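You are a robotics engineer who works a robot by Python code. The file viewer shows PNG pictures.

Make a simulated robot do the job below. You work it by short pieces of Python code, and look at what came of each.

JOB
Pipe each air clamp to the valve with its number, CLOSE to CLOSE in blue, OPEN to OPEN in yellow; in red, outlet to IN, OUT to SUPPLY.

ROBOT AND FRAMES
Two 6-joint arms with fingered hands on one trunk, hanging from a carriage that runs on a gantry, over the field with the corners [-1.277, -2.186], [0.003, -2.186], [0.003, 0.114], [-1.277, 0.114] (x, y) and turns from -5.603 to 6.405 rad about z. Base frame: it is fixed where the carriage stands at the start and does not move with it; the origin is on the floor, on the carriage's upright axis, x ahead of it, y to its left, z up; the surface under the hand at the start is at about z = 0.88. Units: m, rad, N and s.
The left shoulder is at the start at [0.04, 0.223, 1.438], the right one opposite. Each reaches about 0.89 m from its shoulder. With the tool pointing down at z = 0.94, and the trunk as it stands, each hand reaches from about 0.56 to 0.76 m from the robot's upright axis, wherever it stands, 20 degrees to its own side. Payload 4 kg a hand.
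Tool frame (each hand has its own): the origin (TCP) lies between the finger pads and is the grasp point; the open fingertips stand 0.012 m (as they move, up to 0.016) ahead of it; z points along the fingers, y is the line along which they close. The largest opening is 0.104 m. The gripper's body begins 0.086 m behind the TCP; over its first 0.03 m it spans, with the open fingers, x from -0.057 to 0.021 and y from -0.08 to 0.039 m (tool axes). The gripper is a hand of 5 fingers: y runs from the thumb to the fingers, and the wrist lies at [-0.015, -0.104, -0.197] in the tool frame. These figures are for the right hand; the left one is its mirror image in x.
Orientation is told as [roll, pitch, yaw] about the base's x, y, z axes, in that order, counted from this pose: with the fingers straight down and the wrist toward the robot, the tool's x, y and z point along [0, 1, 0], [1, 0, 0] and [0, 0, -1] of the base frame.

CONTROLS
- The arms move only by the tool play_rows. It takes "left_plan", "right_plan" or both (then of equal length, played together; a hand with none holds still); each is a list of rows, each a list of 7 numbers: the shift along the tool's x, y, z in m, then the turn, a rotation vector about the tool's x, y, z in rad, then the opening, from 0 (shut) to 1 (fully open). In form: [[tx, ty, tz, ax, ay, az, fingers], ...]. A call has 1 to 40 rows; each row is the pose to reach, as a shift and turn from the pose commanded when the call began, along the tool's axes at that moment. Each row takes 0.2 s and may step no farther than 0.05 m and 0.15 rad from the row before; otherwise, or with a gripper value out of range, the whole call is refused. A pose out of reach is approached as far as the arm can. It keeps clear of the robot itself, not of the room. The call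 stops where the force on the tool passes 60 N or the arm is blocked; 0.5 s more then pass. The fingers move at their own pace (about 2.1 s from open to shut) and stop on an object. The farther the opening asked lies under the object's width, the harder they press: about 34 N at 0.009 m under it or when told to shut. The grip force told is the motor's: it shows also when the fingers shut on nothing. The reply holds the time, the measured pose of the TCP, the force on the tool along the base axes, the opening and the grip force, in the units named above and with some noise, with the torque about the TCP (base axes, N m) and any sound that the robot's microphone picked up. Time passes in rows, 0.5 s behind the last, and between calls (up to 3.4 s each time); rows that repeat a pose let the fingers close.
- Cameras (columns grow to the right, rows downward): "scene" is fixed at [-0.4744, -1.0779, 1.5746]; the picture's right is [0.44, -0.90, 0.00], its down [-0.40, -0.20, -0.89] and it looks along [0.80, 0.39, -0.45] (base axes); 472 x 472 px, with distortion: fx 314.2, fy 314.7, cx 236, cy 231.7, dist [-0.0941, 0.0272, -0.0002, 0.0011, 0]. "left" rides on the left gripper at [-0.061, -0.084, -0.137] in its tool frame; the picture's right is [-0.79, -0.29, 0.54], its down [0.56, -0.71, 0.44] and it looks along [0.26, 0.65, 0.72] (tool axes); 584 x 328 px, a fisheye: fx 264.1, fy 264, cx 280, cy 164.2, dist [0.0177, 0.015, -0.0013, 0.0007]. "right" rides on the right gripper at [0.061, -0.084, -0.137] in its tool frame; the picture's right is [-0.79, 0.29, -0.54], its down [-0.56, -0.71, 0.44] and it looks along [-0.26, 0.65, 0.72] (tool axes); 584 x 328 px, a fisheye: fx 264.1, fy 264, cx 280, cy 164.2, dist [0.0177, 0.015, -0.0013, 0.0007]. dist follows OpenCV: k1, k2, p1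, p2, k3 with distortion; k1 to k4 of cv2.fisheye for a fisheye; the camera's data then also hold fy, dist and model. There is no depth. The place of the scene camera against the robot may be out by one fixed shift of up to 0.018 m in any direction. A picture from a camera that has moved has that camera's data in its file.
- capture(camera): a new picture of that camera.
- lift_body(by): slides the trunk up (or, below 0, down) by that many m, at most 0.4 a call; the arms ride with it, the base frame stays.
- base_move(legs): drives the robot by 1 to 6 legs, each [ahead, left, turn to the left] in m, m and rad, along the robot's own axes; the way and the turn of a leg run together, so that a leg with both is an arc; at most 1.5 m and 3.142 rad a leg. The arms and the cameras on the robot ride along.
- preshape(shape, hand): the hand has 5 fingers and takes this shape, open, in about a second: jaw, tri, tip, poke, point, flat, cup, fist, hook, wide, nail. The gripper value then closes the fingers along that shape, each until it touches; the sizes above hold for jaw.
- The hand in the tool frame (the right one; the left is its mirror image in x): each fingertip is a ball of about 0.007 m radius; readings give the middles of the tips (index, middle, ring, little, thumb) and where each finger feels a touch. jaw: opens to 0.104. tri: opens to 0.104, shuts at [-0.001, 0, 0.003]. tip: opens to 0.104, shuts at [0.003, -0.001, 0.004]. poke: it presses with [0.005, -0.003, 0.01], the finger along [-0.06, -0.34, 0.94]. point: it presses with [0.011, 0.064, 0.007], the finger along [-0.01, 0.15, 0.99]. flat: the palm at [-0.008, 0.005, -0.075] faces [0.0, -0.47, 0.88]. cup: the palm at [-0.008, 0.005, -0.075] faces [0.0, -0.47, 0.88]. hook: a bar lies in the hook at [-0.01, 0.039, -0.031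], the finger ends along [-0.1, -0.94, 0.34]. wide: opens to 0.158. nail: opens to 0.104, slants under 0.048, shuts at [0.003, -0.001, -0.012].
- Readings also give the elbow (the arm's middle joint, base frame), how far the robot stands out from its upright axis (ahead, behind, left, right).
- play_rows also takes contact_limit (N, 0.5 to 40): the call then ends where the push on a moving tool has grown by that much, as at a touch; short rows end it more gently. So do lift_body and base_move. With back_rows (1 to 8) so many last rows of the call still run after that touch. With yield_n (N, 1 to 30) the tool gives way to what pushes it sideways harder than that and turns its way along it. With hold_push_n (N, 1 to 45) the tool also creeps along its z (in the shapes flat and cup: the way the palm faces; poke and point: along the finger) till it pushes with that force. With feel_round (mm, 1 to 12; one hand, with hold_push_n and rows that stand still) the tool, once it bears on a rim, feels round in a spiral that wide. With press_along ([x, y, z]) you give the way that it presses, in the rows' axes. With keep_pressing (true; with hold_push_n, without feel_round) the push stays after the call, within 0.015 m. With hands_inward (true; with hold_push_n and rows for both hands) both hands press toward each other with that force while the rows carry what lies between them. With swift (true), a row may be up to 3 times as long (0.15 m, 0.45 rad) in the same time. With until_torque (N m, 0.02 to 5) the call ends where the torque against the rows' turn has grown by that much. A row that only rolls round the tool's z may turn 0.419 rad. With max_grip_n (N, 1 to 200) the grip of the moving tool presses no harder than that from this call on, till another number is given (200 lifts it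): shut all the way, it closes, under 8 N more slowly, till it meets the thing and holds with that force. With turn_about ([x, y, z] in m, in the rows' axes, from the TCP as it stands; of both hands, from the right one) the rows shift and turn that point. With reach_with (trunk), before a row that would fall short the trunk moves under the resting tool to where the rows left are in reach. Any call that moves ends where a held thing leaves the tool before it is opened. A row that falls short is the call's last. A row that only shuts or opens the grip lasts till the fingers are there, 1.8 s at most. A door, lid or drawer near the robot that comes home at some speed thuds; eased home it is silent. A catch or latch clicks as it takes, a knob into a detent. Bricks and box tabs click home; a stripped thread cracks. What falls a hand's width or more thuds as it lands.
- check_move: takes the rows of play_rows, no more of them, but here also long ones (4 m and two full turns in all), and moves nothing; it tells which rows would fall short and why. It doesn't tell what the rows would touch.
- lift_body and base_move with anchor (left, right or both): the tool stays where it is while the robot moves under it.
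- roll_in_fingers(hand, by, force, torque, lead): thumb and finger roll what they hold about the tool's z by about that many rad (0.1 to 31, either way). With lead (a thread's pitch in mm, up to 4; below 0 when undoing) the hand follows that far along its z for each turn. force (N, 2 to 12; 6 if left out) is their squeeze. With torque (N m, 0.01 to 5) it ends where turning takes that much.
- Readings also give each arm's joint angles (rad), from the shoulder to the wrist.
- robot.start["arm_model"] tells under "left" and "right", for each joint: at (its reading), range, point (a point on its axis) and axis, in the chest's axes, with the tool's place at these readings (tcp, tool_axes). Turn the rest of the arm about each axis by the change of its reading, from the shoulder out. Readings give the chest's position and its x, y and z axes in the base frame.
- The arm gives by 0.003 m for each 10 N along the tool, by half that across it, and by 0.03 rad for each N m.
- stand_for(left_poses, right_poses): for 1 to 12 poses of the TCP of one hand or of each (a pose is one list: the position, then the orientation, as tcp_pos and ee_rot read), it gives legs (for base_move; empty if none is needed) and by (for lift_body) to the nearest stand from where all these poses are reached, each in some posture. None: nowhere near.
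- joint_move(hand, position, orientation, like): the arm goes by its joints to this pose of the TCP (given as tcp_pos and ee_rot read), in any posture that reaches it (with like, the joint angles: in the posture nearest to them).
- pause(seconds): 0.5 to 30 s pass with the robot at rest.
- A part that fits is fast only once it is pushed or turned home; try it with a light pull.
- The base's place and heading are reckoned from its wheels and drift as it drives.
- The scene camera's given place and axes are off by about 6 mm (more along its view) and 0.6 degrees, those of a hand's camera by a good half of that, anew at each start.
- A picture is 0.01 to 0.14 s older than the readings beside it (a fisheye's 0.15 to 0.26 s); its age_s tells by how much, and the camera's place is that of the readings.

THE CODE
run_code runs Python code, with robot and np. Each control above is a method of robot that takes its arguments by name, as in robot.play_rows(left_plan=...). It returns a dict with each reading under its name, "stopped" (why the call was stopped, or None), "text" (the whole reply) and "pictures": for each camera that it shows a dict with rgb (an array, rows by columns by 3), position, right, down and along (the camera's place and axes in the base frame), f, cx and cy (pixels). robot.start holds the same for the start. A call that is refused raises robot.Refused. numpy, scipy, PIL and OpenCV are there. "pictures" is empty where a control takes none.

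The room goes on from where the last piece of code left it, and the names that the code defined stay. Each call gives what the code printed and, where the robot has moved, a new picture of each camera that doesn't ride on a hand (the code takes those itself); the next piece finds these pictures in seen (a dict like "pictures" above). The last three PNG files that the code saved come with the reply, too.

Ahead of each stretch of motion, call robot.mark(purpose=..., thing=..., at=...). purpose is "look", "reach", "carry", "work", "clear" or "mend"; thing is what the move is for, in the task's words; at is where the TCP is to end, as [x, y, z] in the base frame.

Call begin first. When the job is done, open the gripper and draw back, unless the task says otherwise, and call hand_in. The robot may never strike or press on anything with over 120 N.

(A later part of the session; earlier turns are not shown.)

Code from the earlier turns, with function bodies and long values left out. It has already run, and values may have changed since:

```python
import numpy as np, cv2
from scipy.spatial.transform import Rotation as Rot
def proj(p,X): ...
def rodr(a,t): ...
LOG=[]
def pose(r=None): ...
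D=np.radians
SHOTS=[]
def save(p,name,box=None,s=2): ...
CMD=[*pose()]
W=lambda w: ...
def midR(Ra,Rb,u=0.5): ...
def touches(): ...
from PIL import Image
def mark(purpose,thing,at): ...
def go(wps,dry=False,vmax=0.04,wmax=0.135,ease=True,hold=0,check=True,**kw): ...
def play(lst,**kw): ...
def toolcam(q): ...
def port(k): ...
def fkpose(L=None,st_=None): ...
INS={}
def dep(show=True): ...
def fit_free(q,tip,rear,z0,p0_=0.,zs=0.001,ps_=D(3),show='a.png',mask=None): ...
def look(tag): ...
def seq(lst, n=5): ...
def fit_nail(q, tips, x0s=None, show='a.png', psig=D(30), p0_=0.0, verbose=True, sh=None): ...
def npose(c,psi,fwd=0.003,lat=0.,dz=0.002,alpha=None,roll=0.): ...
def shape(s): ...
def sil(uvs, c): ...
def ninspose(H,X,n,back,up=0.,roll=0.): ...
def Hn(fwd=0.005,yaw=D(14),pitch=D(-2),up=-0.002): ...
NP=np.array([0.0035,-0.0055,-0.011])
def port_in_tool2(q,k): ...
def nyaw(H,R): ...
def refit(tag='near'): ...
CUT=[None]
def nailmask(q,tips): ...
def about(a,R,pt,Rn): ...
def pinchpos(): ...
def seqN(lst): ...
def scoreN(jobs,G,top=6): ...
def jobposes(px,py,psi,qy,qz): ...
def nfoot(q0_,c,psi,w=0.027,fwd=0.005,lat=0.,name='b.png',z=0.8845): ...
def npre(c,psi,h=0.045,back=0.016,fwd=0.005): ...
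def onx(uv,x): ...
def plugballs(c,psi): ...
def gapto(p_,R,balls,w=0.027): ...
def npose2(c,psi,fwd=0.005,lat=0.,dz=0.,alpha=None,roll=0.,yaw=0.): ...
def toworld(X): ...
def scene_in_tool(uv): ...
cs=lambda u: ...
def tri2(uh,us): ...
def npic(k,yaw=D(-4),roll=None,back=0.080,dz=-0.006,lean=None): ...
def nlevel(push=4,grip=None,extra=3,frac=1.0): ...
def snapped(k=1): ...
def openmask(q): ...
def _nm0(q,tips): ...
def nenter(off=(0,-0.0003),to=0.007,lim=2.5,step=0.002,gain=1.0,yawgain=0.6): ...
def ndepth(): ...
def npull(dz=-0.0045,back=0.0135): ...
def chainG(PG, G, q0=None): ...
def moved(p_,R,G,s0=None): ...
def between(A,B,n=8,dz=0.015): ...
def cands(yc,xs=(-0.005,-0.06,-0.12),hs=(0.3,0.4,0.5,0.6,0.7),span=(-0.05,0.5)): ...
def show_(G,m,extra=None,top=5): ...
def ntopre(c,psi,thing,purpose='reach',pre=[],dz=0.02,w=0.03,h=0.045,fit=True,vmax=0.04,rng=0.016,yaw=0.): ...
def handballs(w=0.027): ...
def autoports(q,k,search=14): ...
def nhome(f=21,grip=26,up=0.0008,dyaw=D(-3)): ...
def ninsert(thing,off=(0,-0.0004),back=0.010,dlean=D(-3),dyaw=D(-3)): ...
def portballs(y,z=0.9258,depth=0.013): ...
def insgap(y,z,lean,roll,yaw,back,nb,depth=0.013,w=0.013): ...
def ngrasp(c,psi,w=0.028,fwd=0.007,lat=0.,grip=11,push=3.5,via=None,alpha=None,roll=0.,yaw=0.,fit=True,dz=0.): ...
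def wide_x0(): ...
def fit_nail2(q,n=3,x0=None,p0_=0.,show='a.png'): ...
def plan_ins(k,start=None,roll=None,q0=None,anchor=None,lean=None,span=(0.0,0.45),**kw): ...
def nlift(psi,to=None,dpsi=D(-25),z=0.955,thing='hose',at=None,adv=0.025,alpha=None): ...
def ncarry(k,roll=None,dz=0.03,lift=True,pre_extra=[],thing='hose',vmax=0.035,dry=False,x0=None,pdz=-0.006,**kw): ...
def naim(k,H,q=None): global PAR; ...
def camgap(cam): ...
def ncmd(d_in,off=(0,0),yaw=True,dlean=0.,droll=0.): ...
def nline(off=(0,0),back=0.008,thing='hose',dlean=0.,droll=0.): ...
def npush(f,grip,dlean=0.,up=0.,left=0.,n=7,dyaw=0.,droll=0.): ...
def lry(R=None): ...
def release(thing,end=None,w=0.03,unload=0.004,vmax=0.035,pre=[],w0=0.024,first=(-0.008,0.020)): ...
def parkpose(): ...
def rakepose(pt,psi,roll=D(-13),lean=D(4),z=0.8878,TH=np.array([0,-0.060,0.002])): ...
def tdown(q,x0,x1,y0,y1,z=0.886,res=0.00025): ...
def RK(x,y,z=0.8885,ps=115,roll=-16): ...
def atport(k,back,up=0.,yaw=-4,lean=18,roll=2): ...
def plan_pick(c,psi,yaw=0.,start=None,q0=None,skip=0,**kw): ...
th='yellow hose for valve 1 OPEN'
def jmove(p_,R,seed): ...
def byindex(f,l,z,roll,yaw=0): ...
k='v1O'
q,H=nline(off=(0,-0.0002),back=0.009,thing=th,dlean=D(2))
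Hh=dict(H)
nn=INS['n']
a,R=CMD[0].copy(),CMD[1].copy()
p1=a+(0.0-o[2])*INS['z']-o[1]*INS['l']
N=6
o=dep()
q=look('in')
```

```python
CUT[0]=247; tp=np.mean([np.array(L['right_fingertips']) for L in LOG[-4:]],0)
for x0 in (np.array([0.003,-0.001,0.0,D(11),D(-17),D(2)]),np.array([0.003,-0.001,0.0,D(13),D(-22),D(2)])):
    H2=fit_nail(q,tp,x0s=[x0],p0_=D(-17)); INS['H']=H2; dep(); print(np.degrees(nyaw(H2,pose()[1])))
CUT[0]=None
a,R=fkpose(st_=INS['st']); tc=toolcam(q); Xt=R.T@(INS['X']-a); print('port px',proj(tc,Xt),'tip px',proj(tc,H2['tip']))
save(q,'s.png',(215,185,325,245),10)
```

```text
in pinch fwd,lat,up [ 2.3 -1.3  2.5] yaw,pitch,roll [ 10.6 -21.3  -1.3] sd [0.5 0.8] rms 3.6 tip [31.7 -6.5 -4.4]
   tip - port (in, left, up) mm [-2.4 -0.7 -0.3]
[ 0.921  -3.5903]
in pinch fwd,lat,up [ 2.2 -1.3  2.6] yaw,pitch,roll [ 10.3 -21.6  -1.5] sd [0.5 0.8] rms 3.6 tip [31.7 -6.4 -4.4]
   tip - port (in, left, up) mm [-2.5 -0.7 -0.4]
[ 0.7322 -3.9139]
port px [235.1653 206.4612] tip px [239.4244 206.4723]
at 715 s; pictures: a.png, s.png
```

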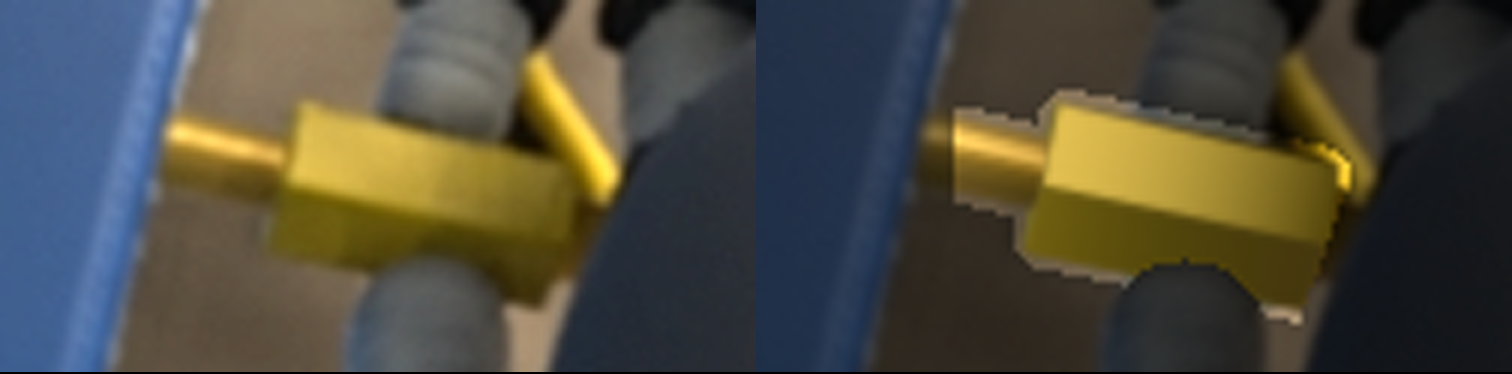

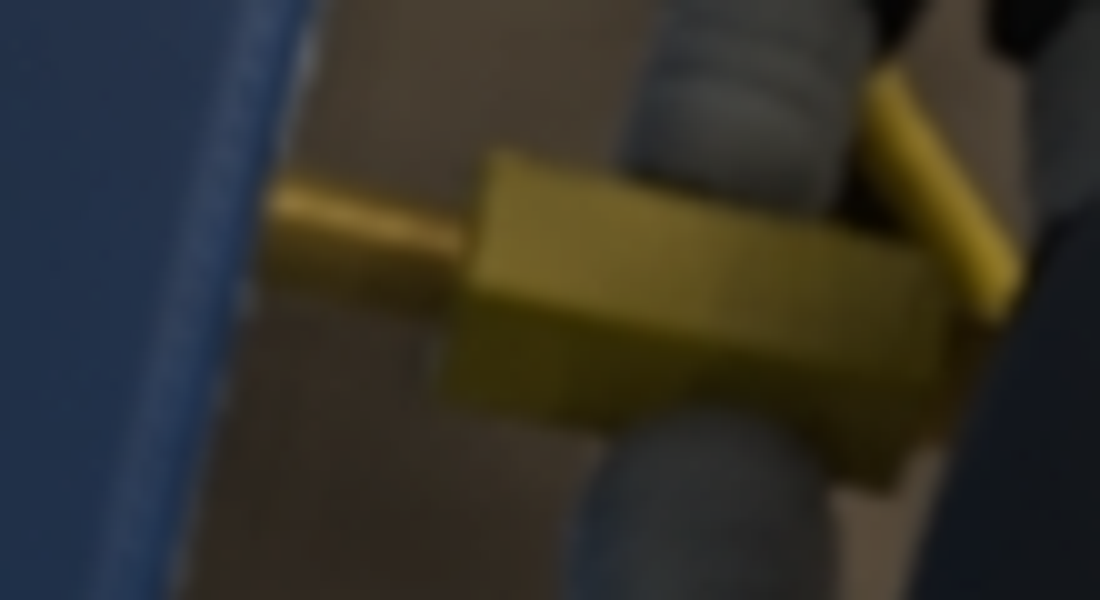

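```python
for L in LOG[-3:]:
    print((pose(L)[0]-fkpose(L,st_=INS['st'])[0])*1000, np.degrees(Rot.from_matrix(pose(L)[1]@fkpose(L,st_=INS['st'])[1].T).as_rotvec()))
INS['H']=H2; o=dep()/1000; a,R=CMD[0].copy(),CMD[1].copy(); p1=a+(0.0003-o[2])*INS['z']+(0.0001-o[1])*INS['l']
play([(p1,R,0.0)]*2+[(p1+nn*0.0013*i,R,0.0) for i in range(1,7)],contact_limit=2.5,max_grip_n=15); o=dep(); pinchpos(); touches(); q=look('in'); save(q,'s.png',(215,185,325,245),10)
```

```text
[-1.1274  2.8012  0.0659] [ 0.031   0.0205 -0.1328]
[-1.1228  3.3365  1.5463] [0.0111 0.0286 0.0005]
[-1.2115  2.4524  2.4476] [ 0.1391 -0.1089 -0.0132]
   tip - port (in, left, up) mm [-2.5 -0.7 -0.4]
L t 716.7 stop stopped in row 7 (left hand): the force on the tool changed by as much as was asked; the commanded pose now lies on the row's line, as far along as the tool got | tcp [0.6844 0.5338 0.9128] rpy [0.261, 0.273, -1.747] F [-1.1, -0.7, 0.4] T [-0.01, -0.03, 0.01] w 0.0085 g 7.7
    stopped in row 7 (left hand) : the force on the tool changed by as much as was asked; the commanded pose now lies on the row's line, as far along as the tool got
   tip - port (in, left, up) mm [ 0.5 -0.8  0.5]
   pinch - port: by TCP [-30.9   4.4   1. ] by joints [-28.9   1.    0.4] tips x [ 7.3 -0.1]
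tips tool [ 0.0073  0.0081 -0.012  -0.0001 -0.0141 -0.0136] world [0.6863 0.5218 0.9236 0.6826 0.5443 0.9292]
  touch 0 [0.0062, 0.0034, -0.0121] rel [-0.0011 -0.0047 -0.0001] world [0.686  0.5265 0.9247]
  touch 4 [0.0009, -0.0102, -0.0131] rel [0.001  0.0039 0.0005] world [0.683  0.5405 0.928 ]
at 717 s; pictures: scene, s.png
```

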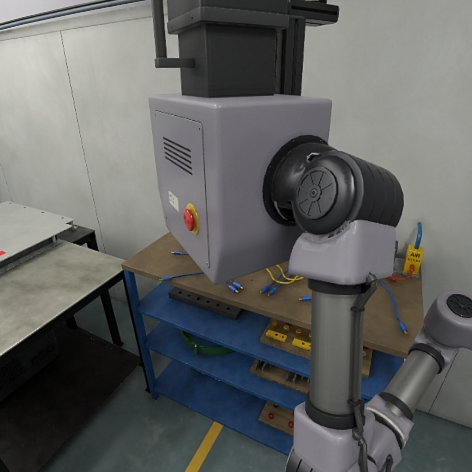

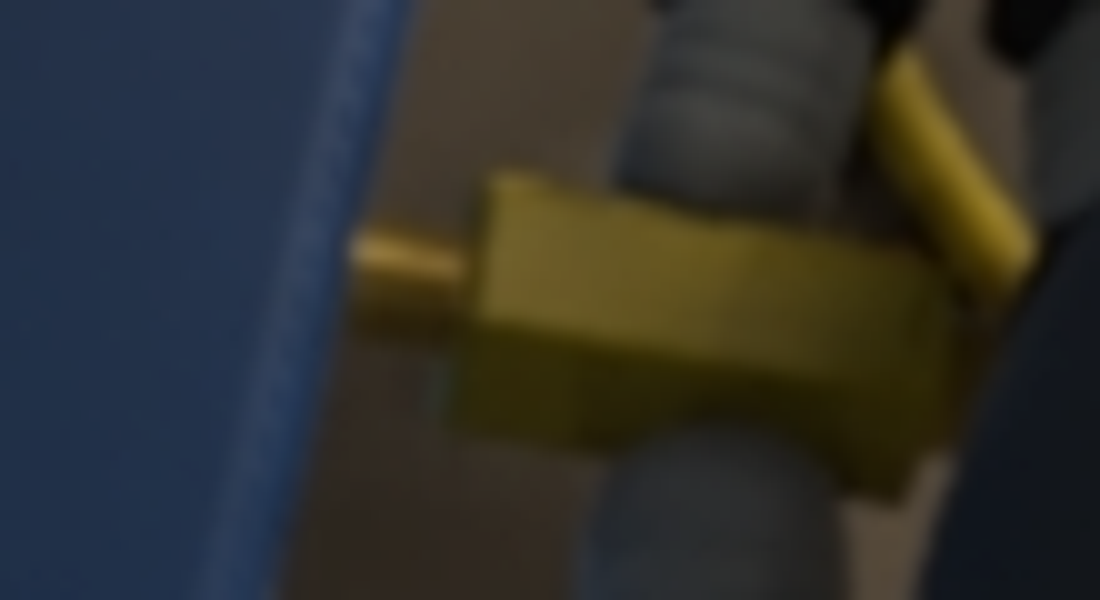

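```python
CUT[0]=253; tp=np.mean([np.array(L['right_fingertips']) for L in LOG[-2:]],0)
for x0 in (np.array([0.002,-0.001,0.002,D(14),D(-21),D(0)]),np.array([0.002,-0.001,0.002,D(11),D(-28),D(0)])):
    H3=fit_nail(q,tp,x0s=[x0],p0_=D(-21)); INS['H']=H3; dep(); print(np.degrees(nyaw(H3,pose()[1])))
CUT[0]=None
qp=[z for z in SHOTS if z.get('tag')=='v1O'][-1]; qn=[z for z in SHOTS if z.get('tag')=='near'][-1]
for z,t_,r_ in ((qp,(240,592),(383,598)),(qn,(360,572),(503,588))):
    m=np.ones((328,584),np.float32); m[:,:int(t_[0]/2+19)]=0; m[:,255:]=0
    cf,pf,ptf,rf=fit_free(z,np.array(t_)/2,np.array(r_)/2,0.9255,p0_=D(1),zs=0.01,ps_=D(2),mask=m,show='b.png'); a_,R_=z['tcp']; f_,Rf_=fkpose(z['L'],st_=INS['st'])
    print('  v2O plug centre - v1O port (FK frame)',(f_+Rf_@R_.T@(cf-a_)-INS['X'])*1000)
```

```text
in pinch fwd,lat,up [ 1.6 -0.6  2.5] yaw,pitch,roll [ 12.9 -22.2  -2.2] sd [0.5 0.8] rms 3.2 tip [30.7 -8.6 -4.7]
   tip - port (in, left, up) mm [-0.1  1.4  1.2]
[ 3.2729 -4.1153]
in pinch fwd,lat,up [ 1.5 -0.6  2.5] yaw,pitch,roll [ 12.6 -22.8  -2.4] sd [0.5 0.8] rms 3.2 tip [30.5 -8.4 -4.4]
   tip - port (in, left, up) mm [-0.2  1.3  0.8]
[ 3.1019 -4.8036]
free [0.6993 0.5807] z 0.9217 psi,pitch,roll [ 3.4  1.2 15.7] rms 6.8
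  v2O plug centre - v1O port (FK frame) [-15.0804  49.1653  -3.814 ]
free [0.6988 0.5804] z 0.9230 psi,pitch,roll [ 3.3  1.2 15.8] rms 3.1
  v2O plug centre - v1O port (FK frame) [-15.4287  48.2278  -3.9119]
at 717 s; pictures: a.png, b.png
```

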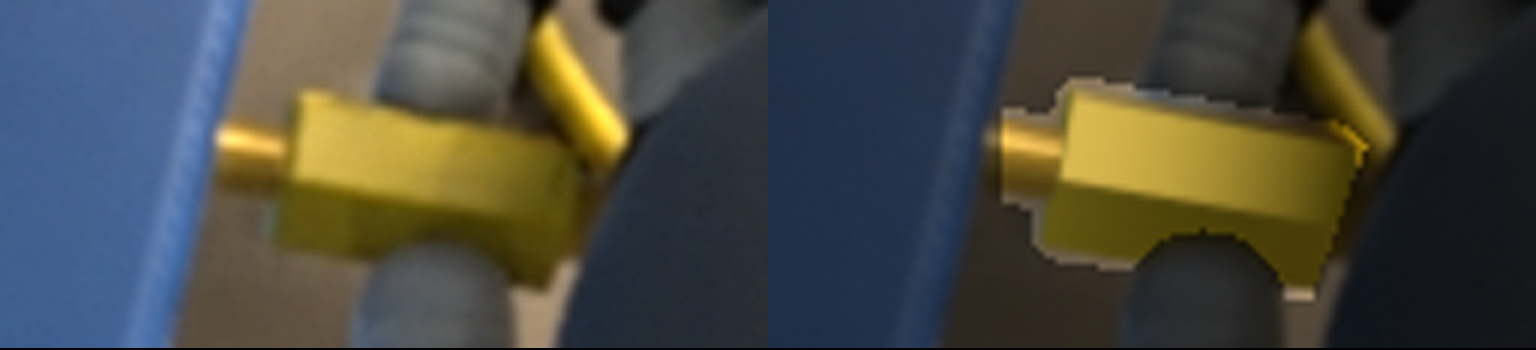

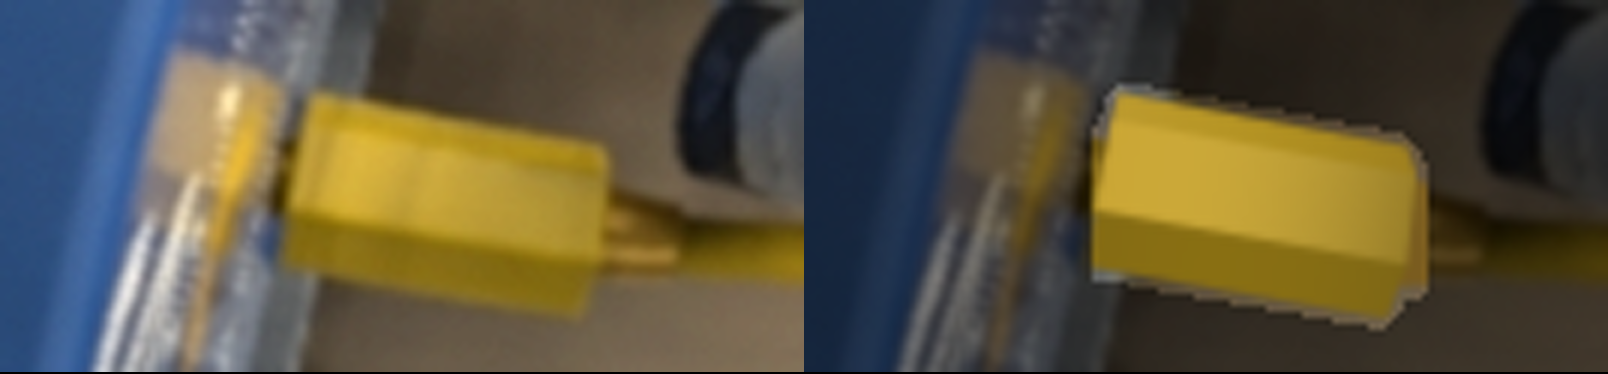

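```python
qd=[z for z in SHOTS if z.get('tag')=='down']; 
for z,t_,r_ in ((qd[-1],(473,401),(610,420)),(qd[-2],(459,420),(590,446)),(qd[-2],(397,643),(568,645))):
    r=fit_free(z,np.array(t_)/2,np.array(r_)/2,0.8874,zs=0.02,ps_=D(1),show=None)
ql=[z for z in SHOTS if z.get('tag')=='lifted'][-1]; r=fit_free(ql,np.array((356,628))/2,np.array((476,585))/2,0.8874,zs=0.02,ps_=D(1),show=None)
print('right cam'); qr=[z for z in SHOTS if z.get('tag')=='pre' and z['mir']==1][-2:]
r=fit_free(qr[0],np.array((381,449))/2,np.array((497,447))/2,0.8874,zs=0.02,ps_=D(1),show=None); r=fit_free(qr[1],np.array((377,422))/2,np.array((488,454))/2,0.8874,zs=0.02,ps_=D(1),show=None)
z=[z for z in SHOTS if z.get('tag')=='near' and z['mir']==1][-2]; m=np.ones((328,584),np.float32); m[:,:197]=0; m[:,255:]=0
r=fit_free(z,np.array((340,586))/2,np.array((512,586))/2,0.9255,p0_=D(1),zs=0.02,ps_=D(2),mask=m,show='b.png')
```

```text
free [0.4626 0.7155] z 0.8885 psi,pitch,roll [105.1   0.4  58.9] rms 3.6
free [0.4808 0.7439] z 0.8839 psi,pitch,roll [138.9   0.1  29.7] rms 3.9
free [0.4288 0.6982] z 0.8820 psi,pitch,roll [136.9  -0.   30.8] rms 3.8
free [0.4292 0.6975] z 0.8861 psi,pitch,roll [136.8   0.5  34.8] rms 8.7
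right cam
Traceback (most recent call last):
  File "code357", line 5, in <module>
    print('right cam'); qr=[z for z in SHOTS if z.get('tag')=='pre' and z['mir']==1][-2:]
                                                                        ~^^^^^^^
KeyError: 'mir'
at 717 s; pictures: none, as the robot has not moved
```

```python
a,R=CMD[0].copy(),CMD[1].copy(); p1=a-0.0026*INS['z']-0.0016*INS['l']-nn*0.0025
play([(a-nn*0.0025,R,0.0),(p1,R,0.0),(p1,R,0.0)]+[(p1+nn*0.0013*i,R,0.0) for i in range(1,8)],contact_limit=2.8); o=dep(); pinchpos(); touches(); q=look('in'); save(q,'s.png',(215,185,325,245),10)
```

```text
L t 718.8 stop stopped in row 8 (left hand): the force on the tool changed by as much as was asked; the commanded pose now lies on the row's line, as far along as the tool got | tcp [0.6858 0.5316 0.9107] rpy [0.261, 0.273, -1.747] F [-2.1, -0.9, -0.1] T [-0.0, -0.02, -0.01] w 0.0078 g 10.7
    stopped in row 8 (left hand) : the force on the tool changed by as much as was asked; the commanded pose now lies on the row's line, as far along as the tool got
   tip - port (in, left, up) mm [ 0.1 -0.1 -2.1]
   pinch - port: by TCP [-29.6   2.5  -1.4] by joints [-28.7  -0.1  -2.8] tips x [ 7.3 -0.6]
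tips tool [ 0.0073  0.0081 -0.012  -0.0006 -0.0145 -0.0129] world [0.6877 0.5196 0.9215 0.6838 0.5428 0.9265]
  touch 0 [0.007, 0.0032, -0.0117] rel [-0.0003 -0.0049  0.0003] world [0.6883 0.5244 0.9225]
  touch 4 [-0.0002, -0.0104, -0.0133] rel [ 0.0004  0.0041 -0.0004] world [0.6834 0.5387 0.9258]
at 719 s; pictures: scene, s.png
```

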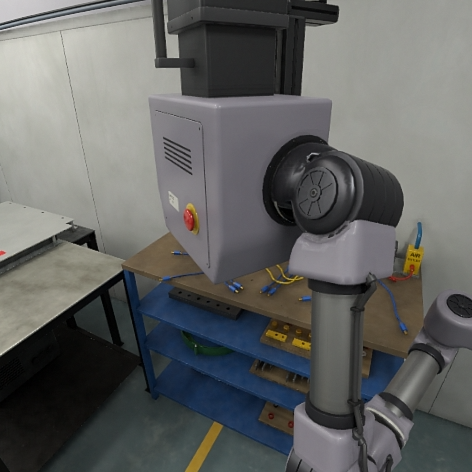

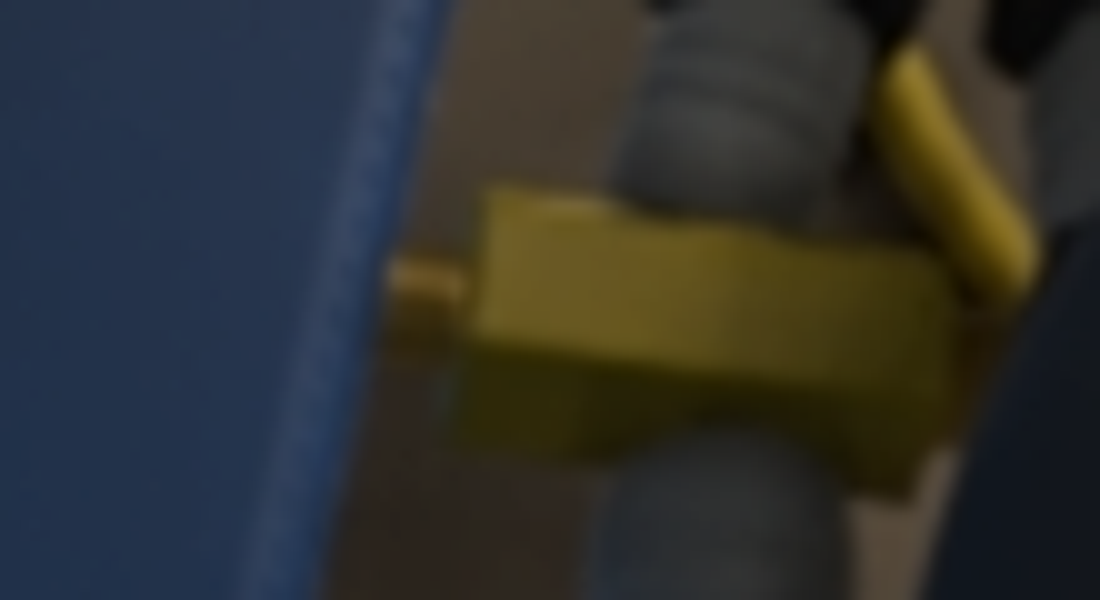

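```python
def overlay(z,box,s=9,name='s.png'):
    f_,Rf_=fkpose(z['L'],st_=INS['st']); tc=toolcam(z); im=cv2.resize(z['rgb'][box[1]:box[3],box[0]:box[2]],None,fx=s,fy=s,interpolation=cv2.INTER_CUBIC)
    im=np.clip(im.astype(float)*1.5,0,255).astype(np.uint8)
    for dl,dz_ in ((0,0),(0,0.05),(0.0497,0.05),(0.0497,0)):
        for r_ in (0.0085,):
            for t_ in np.linspace(0,2*np.pi,16,endpoint=False):
                X=INS['X']+INS['l']*(dl+r_*np.cos(t_))+INS['z']*(dz_+r_*np.sin(t_)); u=(proj(tc,Rf_.T@(X-f_))-box[:2]+0.5)*s; cv2.circle(im,(int(u[0]),int(u[1])),1,(0,255,0),-1)
    Image.fromarray(im).save(name)
overlay(qn,(170,140,270,320),7)
```

```text
at 719 s; pictures: s.png
```

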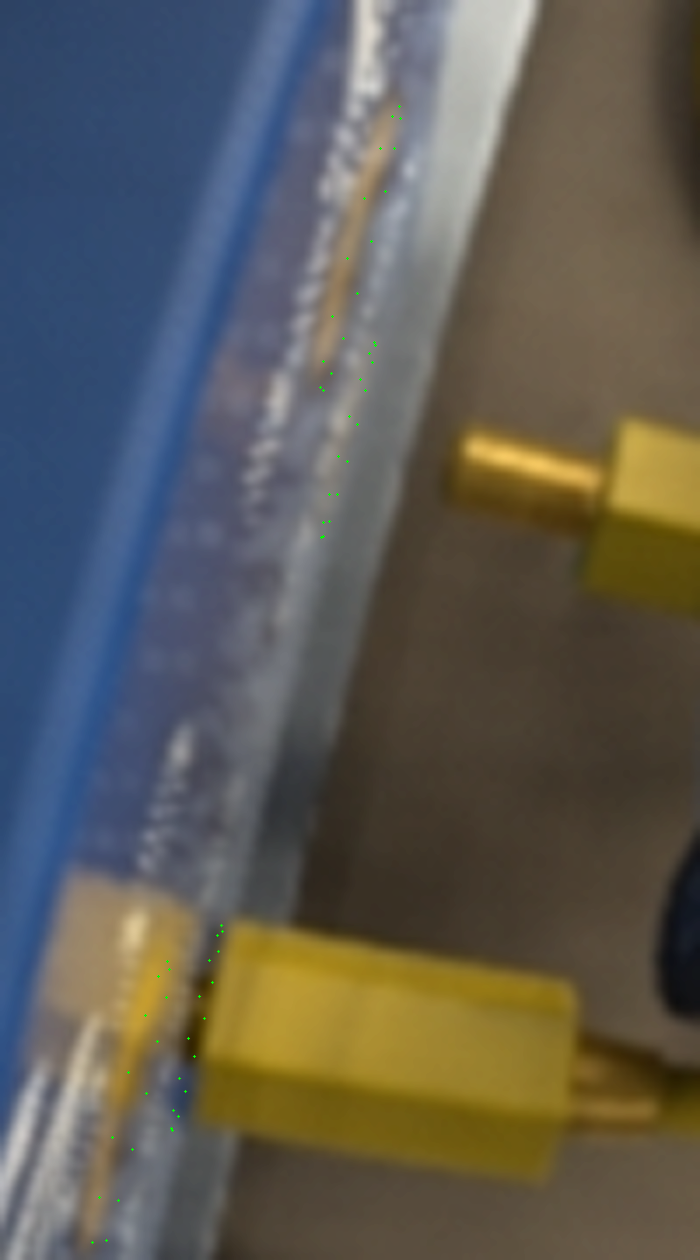

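```python
print(INS['X'],port('v1O')[0])
CUT[0]=256; tp=np.mean([np.array(L['right_fingertips']) for L in LOG[-2:]],0)
H4=fit_nail(q,tp,x0s=[np.array([0.0015,-0.0005,0.0025,D(14),D(-23),D(-2)])],p0_=D(-22)); CUT[0]=None; INS['H']=H4; dep(); print(np.degrees(nyaw(H4,pose()[1])))
for L in LOG:
    if 673<L['time']<677 or L['time']>711:
        tip=np.array([0.0371,-0.0071,-0.004]) if L['time']<700 else {711.5:[0.0353,-0.0079,-0.0049],712.8:[0.0349,-0.0071,-0.0031],714.8:[0.0317,-0.0065,-0.0044],716.7:[0.0306,-0.0085,-0.0045]}.get(L['time'],H4['tip'])
        a_,R_=pose(L); f_,Rf_=fkpose(L); print(L['time'],'tcp',(a_+R_@tip),'fk',(f_+Rf_@tip))
```

```text
[0.7154 0.5289 0.9254] [0.7143 0.5316 0.9257]
in pinch fwd,lat,up [ 0.9 -0.7  2.5] yaw,pitch,roll [ 13.8 -26.   -3. ] sd [0.4 0.6] rms 3.2 tip [29.2 -8.7 -2.6]
   tip - port (in, left, up) mm [-0.5  0.9 -4.1]
[ 4.8354 -7.6578]
673.5 tcp [0.6641 0.366  0.9268] fk [0.6618 0.3672 0.926 ]
674.6 tcp [0.7045 0.376  0.9253] fk [0.7019 0.3785 0.9247]
676.8 tcp [0.7163 0.3754 0.9244] fk [0.7145 0.3785 0.925 ]
711.5 tcp [0.6646 0.5228 0.9288] fk [0.6658 0.5201 0.9288]
712.8 tcp [0.7057 0.531  0.9245] fk [0.7069 0.5275 0.9229]
714.8 tcp [0.7117 0.5306 0.9276] fk [0.7131 0.5281 0.9251]
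716.7 tcp [0.7132 0.5336 0.9269] fk [0.7152 0.5302 0.9264]
718.8 tcp [0.7139 0.5323 0.9227] fk [0.7149 0.5298 0.9213]
at 719 s; pictures: a.png
```

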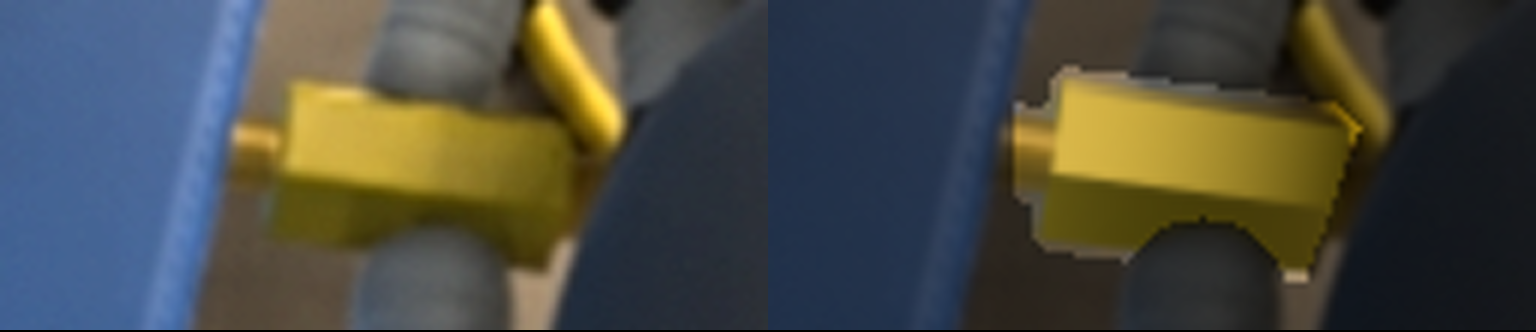

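```python
a,R=CMD[0].copy(),CMD[1].copy(); pc,Rc=ncmd(-0.008,(-0.0008,-0.002),dlean=D(14)); mark('mend',th,pc+nn*0.02)
go([(a-nn*0.006,R,0.0),(pc,Rc,0.0)],vmax=0.02,wmax=0.1,hold=2,max_grip_n=20); touches(); print(lry())
q=look('v1O'); save(q,'r2.png'); H=fit_nail(q,q['tips'],x0s=[H4['x'],H4['x']+[0,0,0,0,-0.12,0]],p0_=H4['x'][4]); q,H=naim(k,H,q)
```

```text
rows 5 max err 0.0000 min margin 0.39 max dq 0.09 end q [-0.01  0.58  1.35  0.01 -1.31  2.61]
L t 720.3 stop None | tcp [0.6806 0.5328 0.9063] rpy [0.518, 0.31, -1.76] F [-0.3, 0.9, 0.1] T [-0.02, -0.01, -0.01] w 0.0076 g 9.5
    right_mean force : [0.41, 0.38, 0.16]
tips tool [ 0.0073  0.0081 -0.012  -0.0006 -0.0145 -0.0129] world [0.6787 0.5209 0.9172 0.6758 0.5444 0.9211]
  touch 0 [0.0065, 0.0046, -0.0122] rel [-0.0008 -0.0035 -0.0002] world [0.6786 0.5244 0.9181]
  touch 4 [0.0005, -0.0094, -0.0128] rel [0.0011 0.0051 0.0001] world [0.6758 0.5393 0.92  ]
[ 3.2 33.   9.4]
in pinch fwd,lat,up [ 2.1 -0.9  1.6] yaw,pitch,roll [ 15.6 -22.1  -2.3] sd [0.3 0.5] rms 3.4 tip [30.3 -9.8 -2.9]
   v1O [228.2 209.2] shift [ 3.6 -1.4] score 6.6
   v1C [205.4 179.5] shift [ 4.8 -1.8] score 11.8
   v2C [183.1 300.3] shift [ 4.9 -0.5] score 12.8
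   tip - port (in, left, up) mm [-6.3  1.5  0. ]
   world yaw,pitch [ 0.9 10.8] e [ 1.   0.3 -0.6  0.8 -0.2  0.1] stand [-0.2 -1.2  1. ]
at 720 s; pictures: scene, r2.png, a.png, b.png
```

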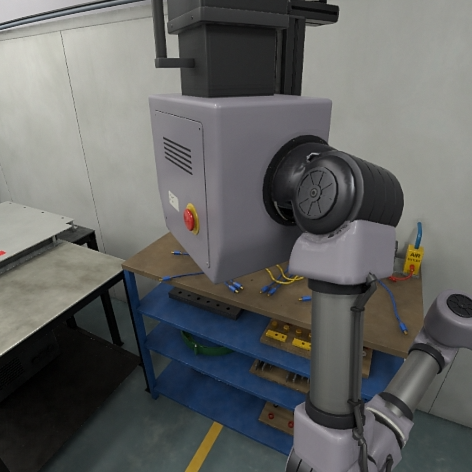

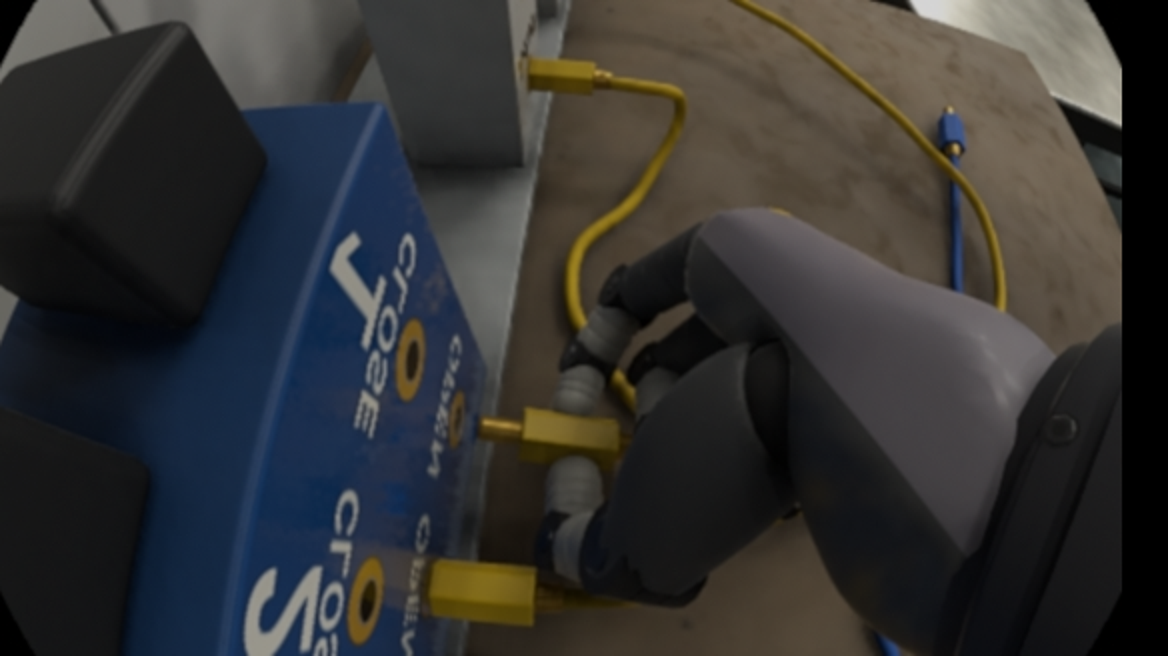

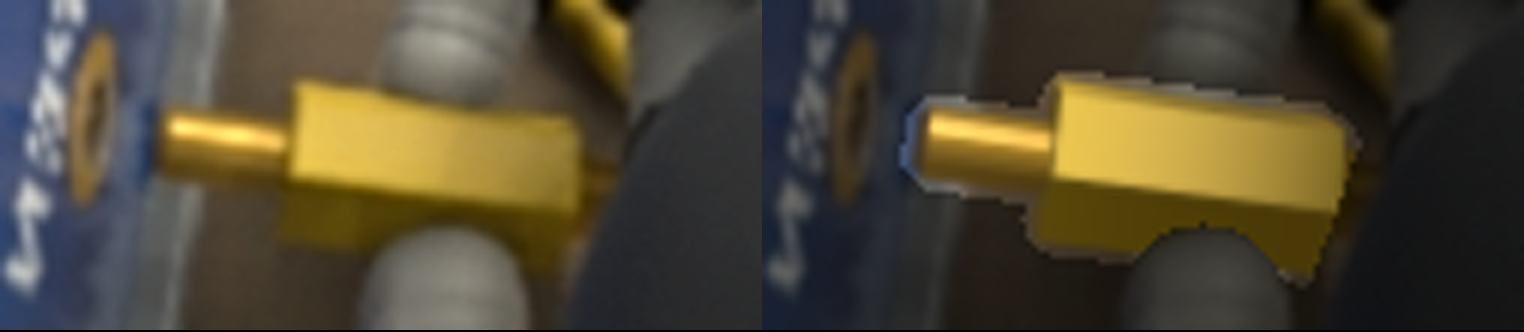

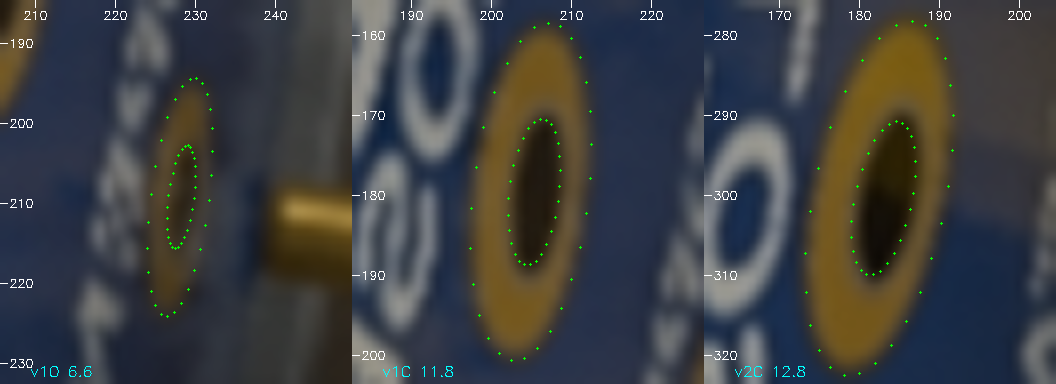

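```python
o=dep()/1000; nn=INS['n']; a,R=CMD[0].copy(),CMD[1].copy(); p1=a+(-0.0011-o[2])*INS['z']+(-0.0003-o[1])*INS['l']; mark('work',th,a+nn*0.02)
play([(p1+nn*0.001,R,0.0)]+[(p1+nn*(0.001+0.0015*i),R,0.0) for i in range(1,9)],contact_limit=2.5); o=dep(); pinchpos(); touches(); q=look('in'); save(q,'s.png',(215,185,325,245),10)
```

```text
tip - port (in, left, up) mm [-6.3  1.5  0. ]
L t 722.6 stop stopped in row 9 (left hand): the force on the tool changed by as much as was asked; the commanded pose now lies on the row's line, as far along as the tool got | tcp [0.6908 0.5297 0.9053] rpy [0.516, 0.31, -1.76] F [-1.5, -0.1, 0.2] T [-0.01, -0.02, -0.06] w 0.0071 g 14.2
    stopped in row 9 (left hand) : the force on the tool changed by as much as was asked; the commanded pose now lies on the row's line, as far along as the tool got
   tip - port (in, left, up) mm [ 3.  -0.5 -1.6]
   pinch - port: by TCP [-28.3   1.6  -7.2] by joints [-26.3   0.1  -8.9] tips x [ 7.3 -2.3]
tips tool [ 0.0073  0.0081 -0.012  -0.0023 -0.0137 -0.013 ] world [0.689  0.5178 0.9162 0.6844 0.541  0.9192]
  touch 0 [0.0043, 0.0043, -0.0119] rel [-0.003  -0.0038  0.0001] world [0.6872 0.5223 0.9159]
  touch 4 [-0.0007, -0.0091, -0.0121] rel [0.0016 0.0046 0.0009] world [0.6854 0.5364 0.9178]
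at 723 s; pictures: scene, s.png
```

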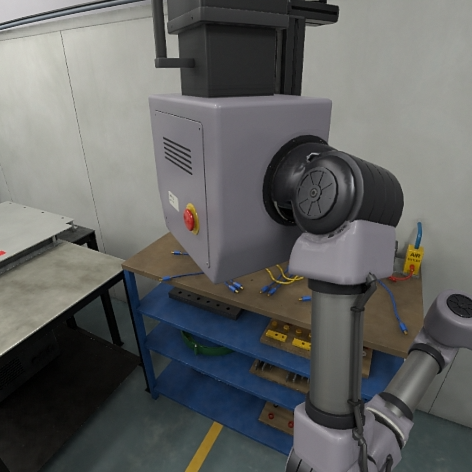

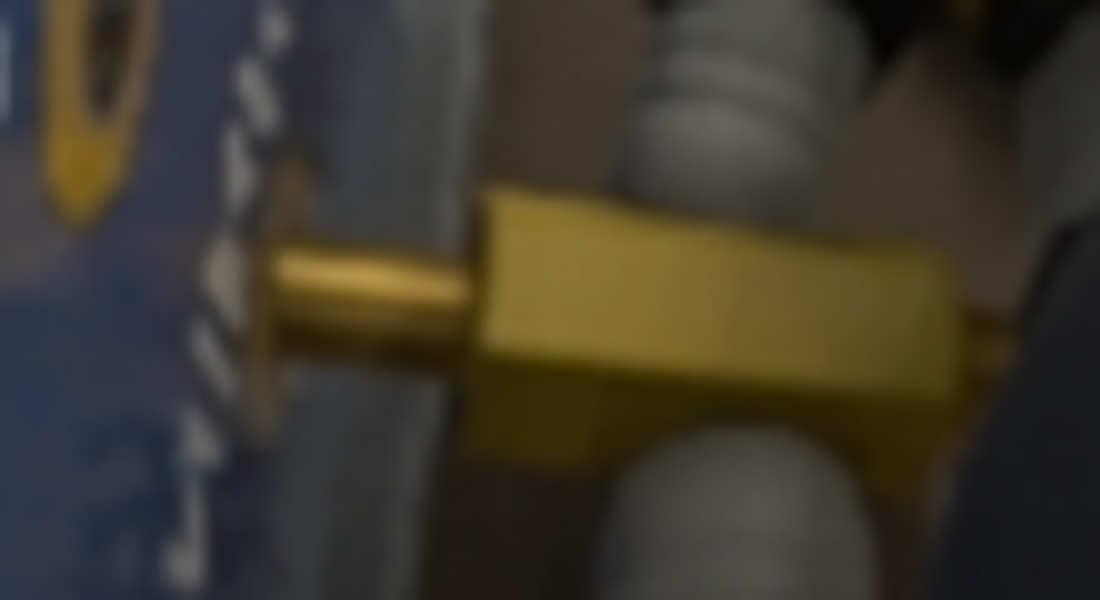

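```python
nlevel(grip=12,extra=2,frac=0.8); d=ndepth()
npush(11,16,dlean=D(-2),dyaw=D(-5),up=0.0005,n=6); ndepth(); touches(); print(lry()); q=look('in'); save(q,'r2.png')
```

```text
rise 5.8 side 0.3
L t 724.4 stop None | tcp [0.6931 0.5315 0.9087] rpy [0.512, 0.31, -1.762] F [-3.0, -0.0, -1.8] T [-0.03, 0.05, -0.06] w 0.0059 g 12.6
    right_mean force : [-2.73, -0.72, -2.61]
   pinch - port: by TCP [-25.3   3.4  -4.3] by joints [-23.7   0.2  -3.7] tips x [ 7.5 -2. ]
   depth ~5.0 mm at 3.0 N
L t 725.9 stop None | tcp [0.6947 0.5321 0.9091] rpy [0.475, 0.299, -1.858] F [-8.6, 0.3, -1.2] T [-0.02, -0.04, -0.01] w 0.0061 g 15.4
    right_mean force : [-7.49, 0.38, -1.5]
   pinch - port: by TCP [-24.3   4.6  -3.7] by joints [-19.4   0.9  -3.1] tips x [ 6.3 -2.6]
   depth ~8.1 mm at 8.6 N
tips tool [ 0.0063  0.0075 -0.0116 -0.0026 -0.0131 -0.013 ] world [0.6919 0.5214 0.9195 0.6895 0.5435 0.9229]
  touch 0 [0.0052, 0.0041, -0.0114] rel [-0.0011 -0.0034  0.0002] world [0.692  0.525  0.9199]
  touch 4 [-0.0015, -0.0087, -0.0131] rel [ 0.0011  0.0044 -0.0001] world [0.6891 0.5391 0.9221]
[-2.1 30.5  9.4]
at 726 s; pictures: scene, r2.png
```

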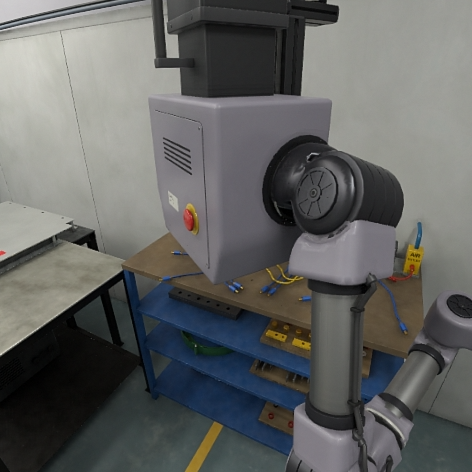

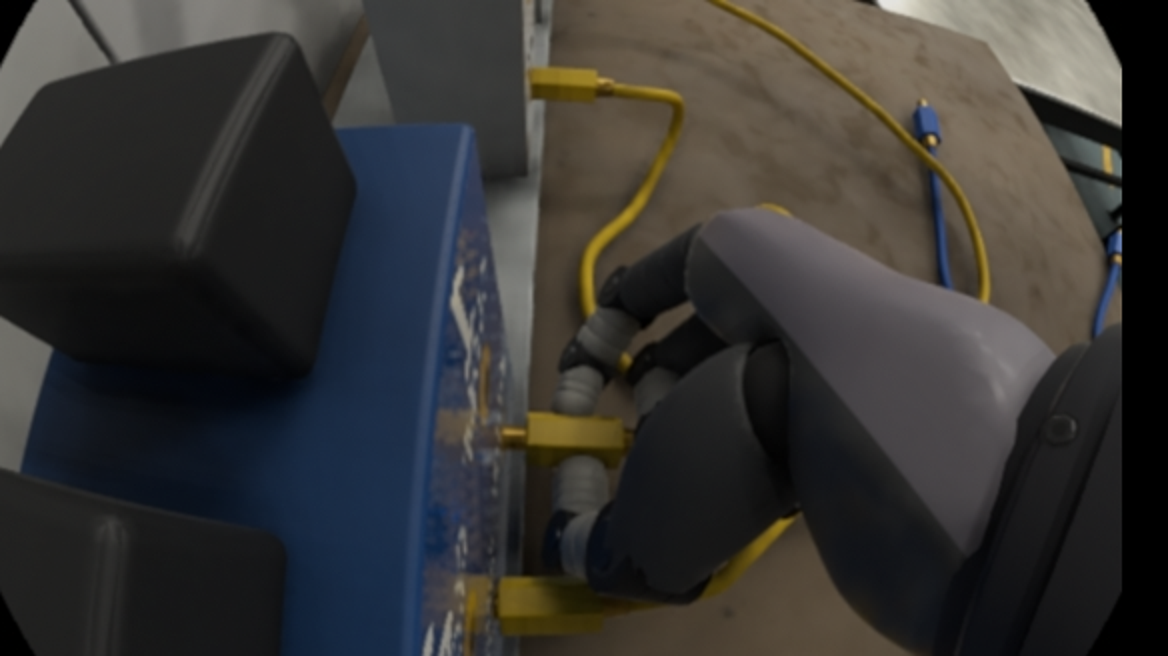

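```python
npush(21,26,dyaw=D(-6),up=0.0003,left=0.0003,n=9); ndepth(); touches(); print(lry(),snapped()); q=look('in'); save(q,'r2.png')
```

```text
L t 727.9 stop None | tcp [0.6982 0.5306 0.9092] rpy [0.478, 0.3, -1.957] F [-20.8, 0.3, 0.5] T [0.01, -0.22, 0.01] w 0.0063 g 26.1
    right_mean force : [-19.11, -0.04, 0.75]
   pinch - port: by TCP [-22.3   4.   -3.8] by joints [-15.7   0.3  -3.4] tips x [ 6.9 -6.2]
   depth ~9.4 mm at 20.8 N
tips tool [ 0.0069  0.0078 -0.0126 -0.0062 -0.013  -0.0133] world [0.6941 0.5196 0.9206 0.6911 0.544  0.9216]
  touch 0 [0.0054, 0.0044, -0.0128] rel [-0.0015 -0.0034 -0.0002] world [0.6941 0.5233 0.9211]
  touch 4 [-0.0032, -0.0085, -0.0143] rel [ 0.003   0.0045 -0.001 ] world [0.6913 0.5386 0.9224]
[-7.8 30.7  9.4] False
at 728 s; pictures: scene, r2.png
```

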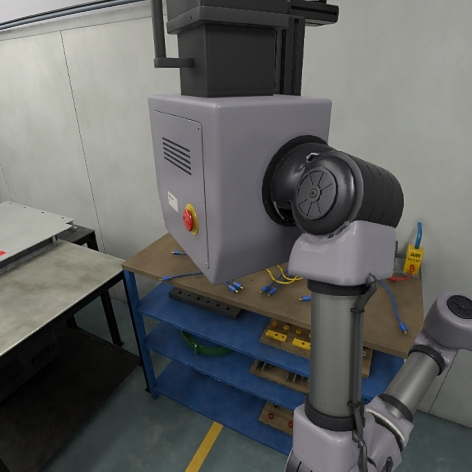

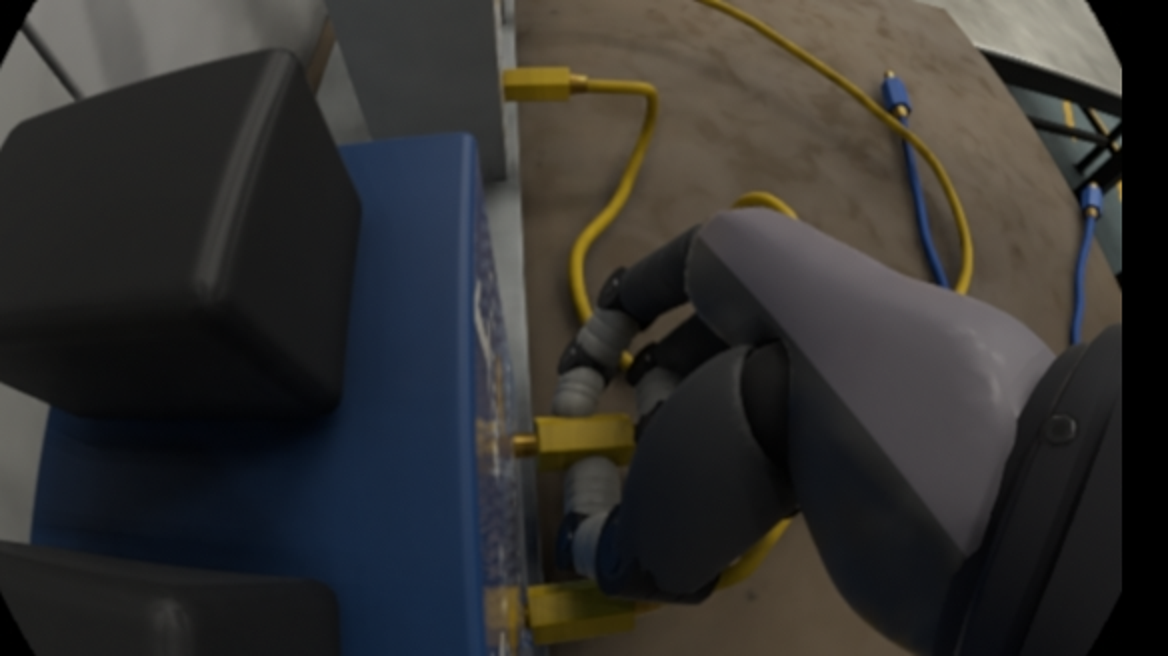

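```python
npush(21,27,dyaw=D(-2),up=0.0028,n=8); ndepth(); touches(); print(lry(),snapped()); q=look('in'); save(q,'r2.png')
```

```text
L t 733.7 stop None | tcp [0.7015 0.5306 0.9092] rpy [0.475, 0.295, -1.998] F [-21.1, 0.8, -0.2] T [-0.02, -0.19, 0.02] w 0.0059 g 27.2
    right_mean force : [-20.38, 0.56, -1.13]
   pinch - port: by TCP [-19.6   4.2  -3.6] by joints [-14.8   1.4  -2.4] tips x [ 6.9 -7. ]
   depth ~10.2 mm at 21.1 N
tips tool [ 0.0069  0.0078 -0.0126 -0.007  -0.0124 -0.0142] world [0.697  0.5199 0.9207 0.6937 0.5442 0.9218]
  touch 0 [0.0056, 0.0042, -0.0129] rel [-0.0013 -0.0036 -0.0003] world [0.6973 0.5236 0.9214]
  touch 4 [-0.005, -0.0081, -0.0141] rel [0.002  0.0043 0.0001] world [0.6936 0.5395 0.9214]
[-10.1  30.5   9.1] False
at 734 s; pictures: scene, r2.png
```

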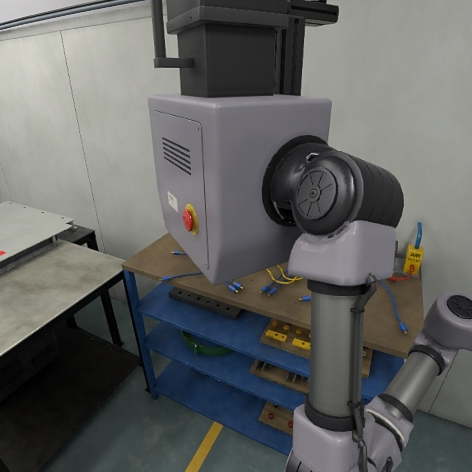

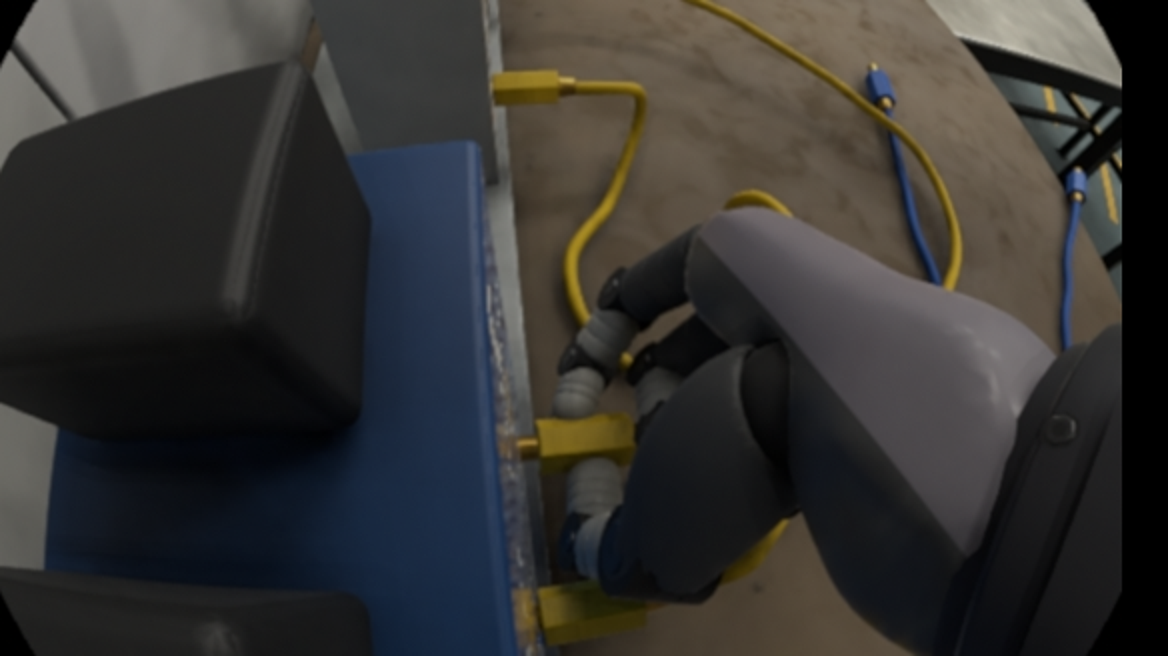

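```python
a,R=CMD[0].copy(),CMD[1].copy(); p0u=a-nn*0.0098+[0,0,-0.0032]; Rn=rodr(INS['z'],D(4))@rodr(INS['l'],D(5))@R; p1,_=about(p0u,R,NP,Rn); p1=p1-nn*0.005+[0,0,0.0042]
mark('mend',th,p1); play([(a+(p0u-a)*0.5,R,0.0),(p0u,R,0.0),(p0u,R,W(0.022)),(p0u,R,W(0.022)),((p0u+p1)/2,midR(R,Rn,0.5),W(0.022)),(p1,Rn,W(0.022))]); touches(); pinchpos(); q=look('open'); save(q,'r2.png'); print(lry())
```

```text
L t 736.0 stop None | tcp [0.6949 0.5314 0.9151] rpy [0.403, 0.264, -1.946] F [-0.7, -0.5, -0.1] T [0.02, 0.01, -0.02] w 0.0221 g 0.1
tips tool [ 0.0073  0.0168 -0.0118  0.0011 -0.0193 -0.0124] world [0.6896 0.5122 0.924  0.697  0.5473 0.9316]
   pinch - port: by TCP [-21.7   1.9   2.9] by joints [-19.9  -1.9   2.1] tips x [7.3 1.1]
[-6.6 26.1  8.4]
at 736 s; pictures: scene, r2.png
```

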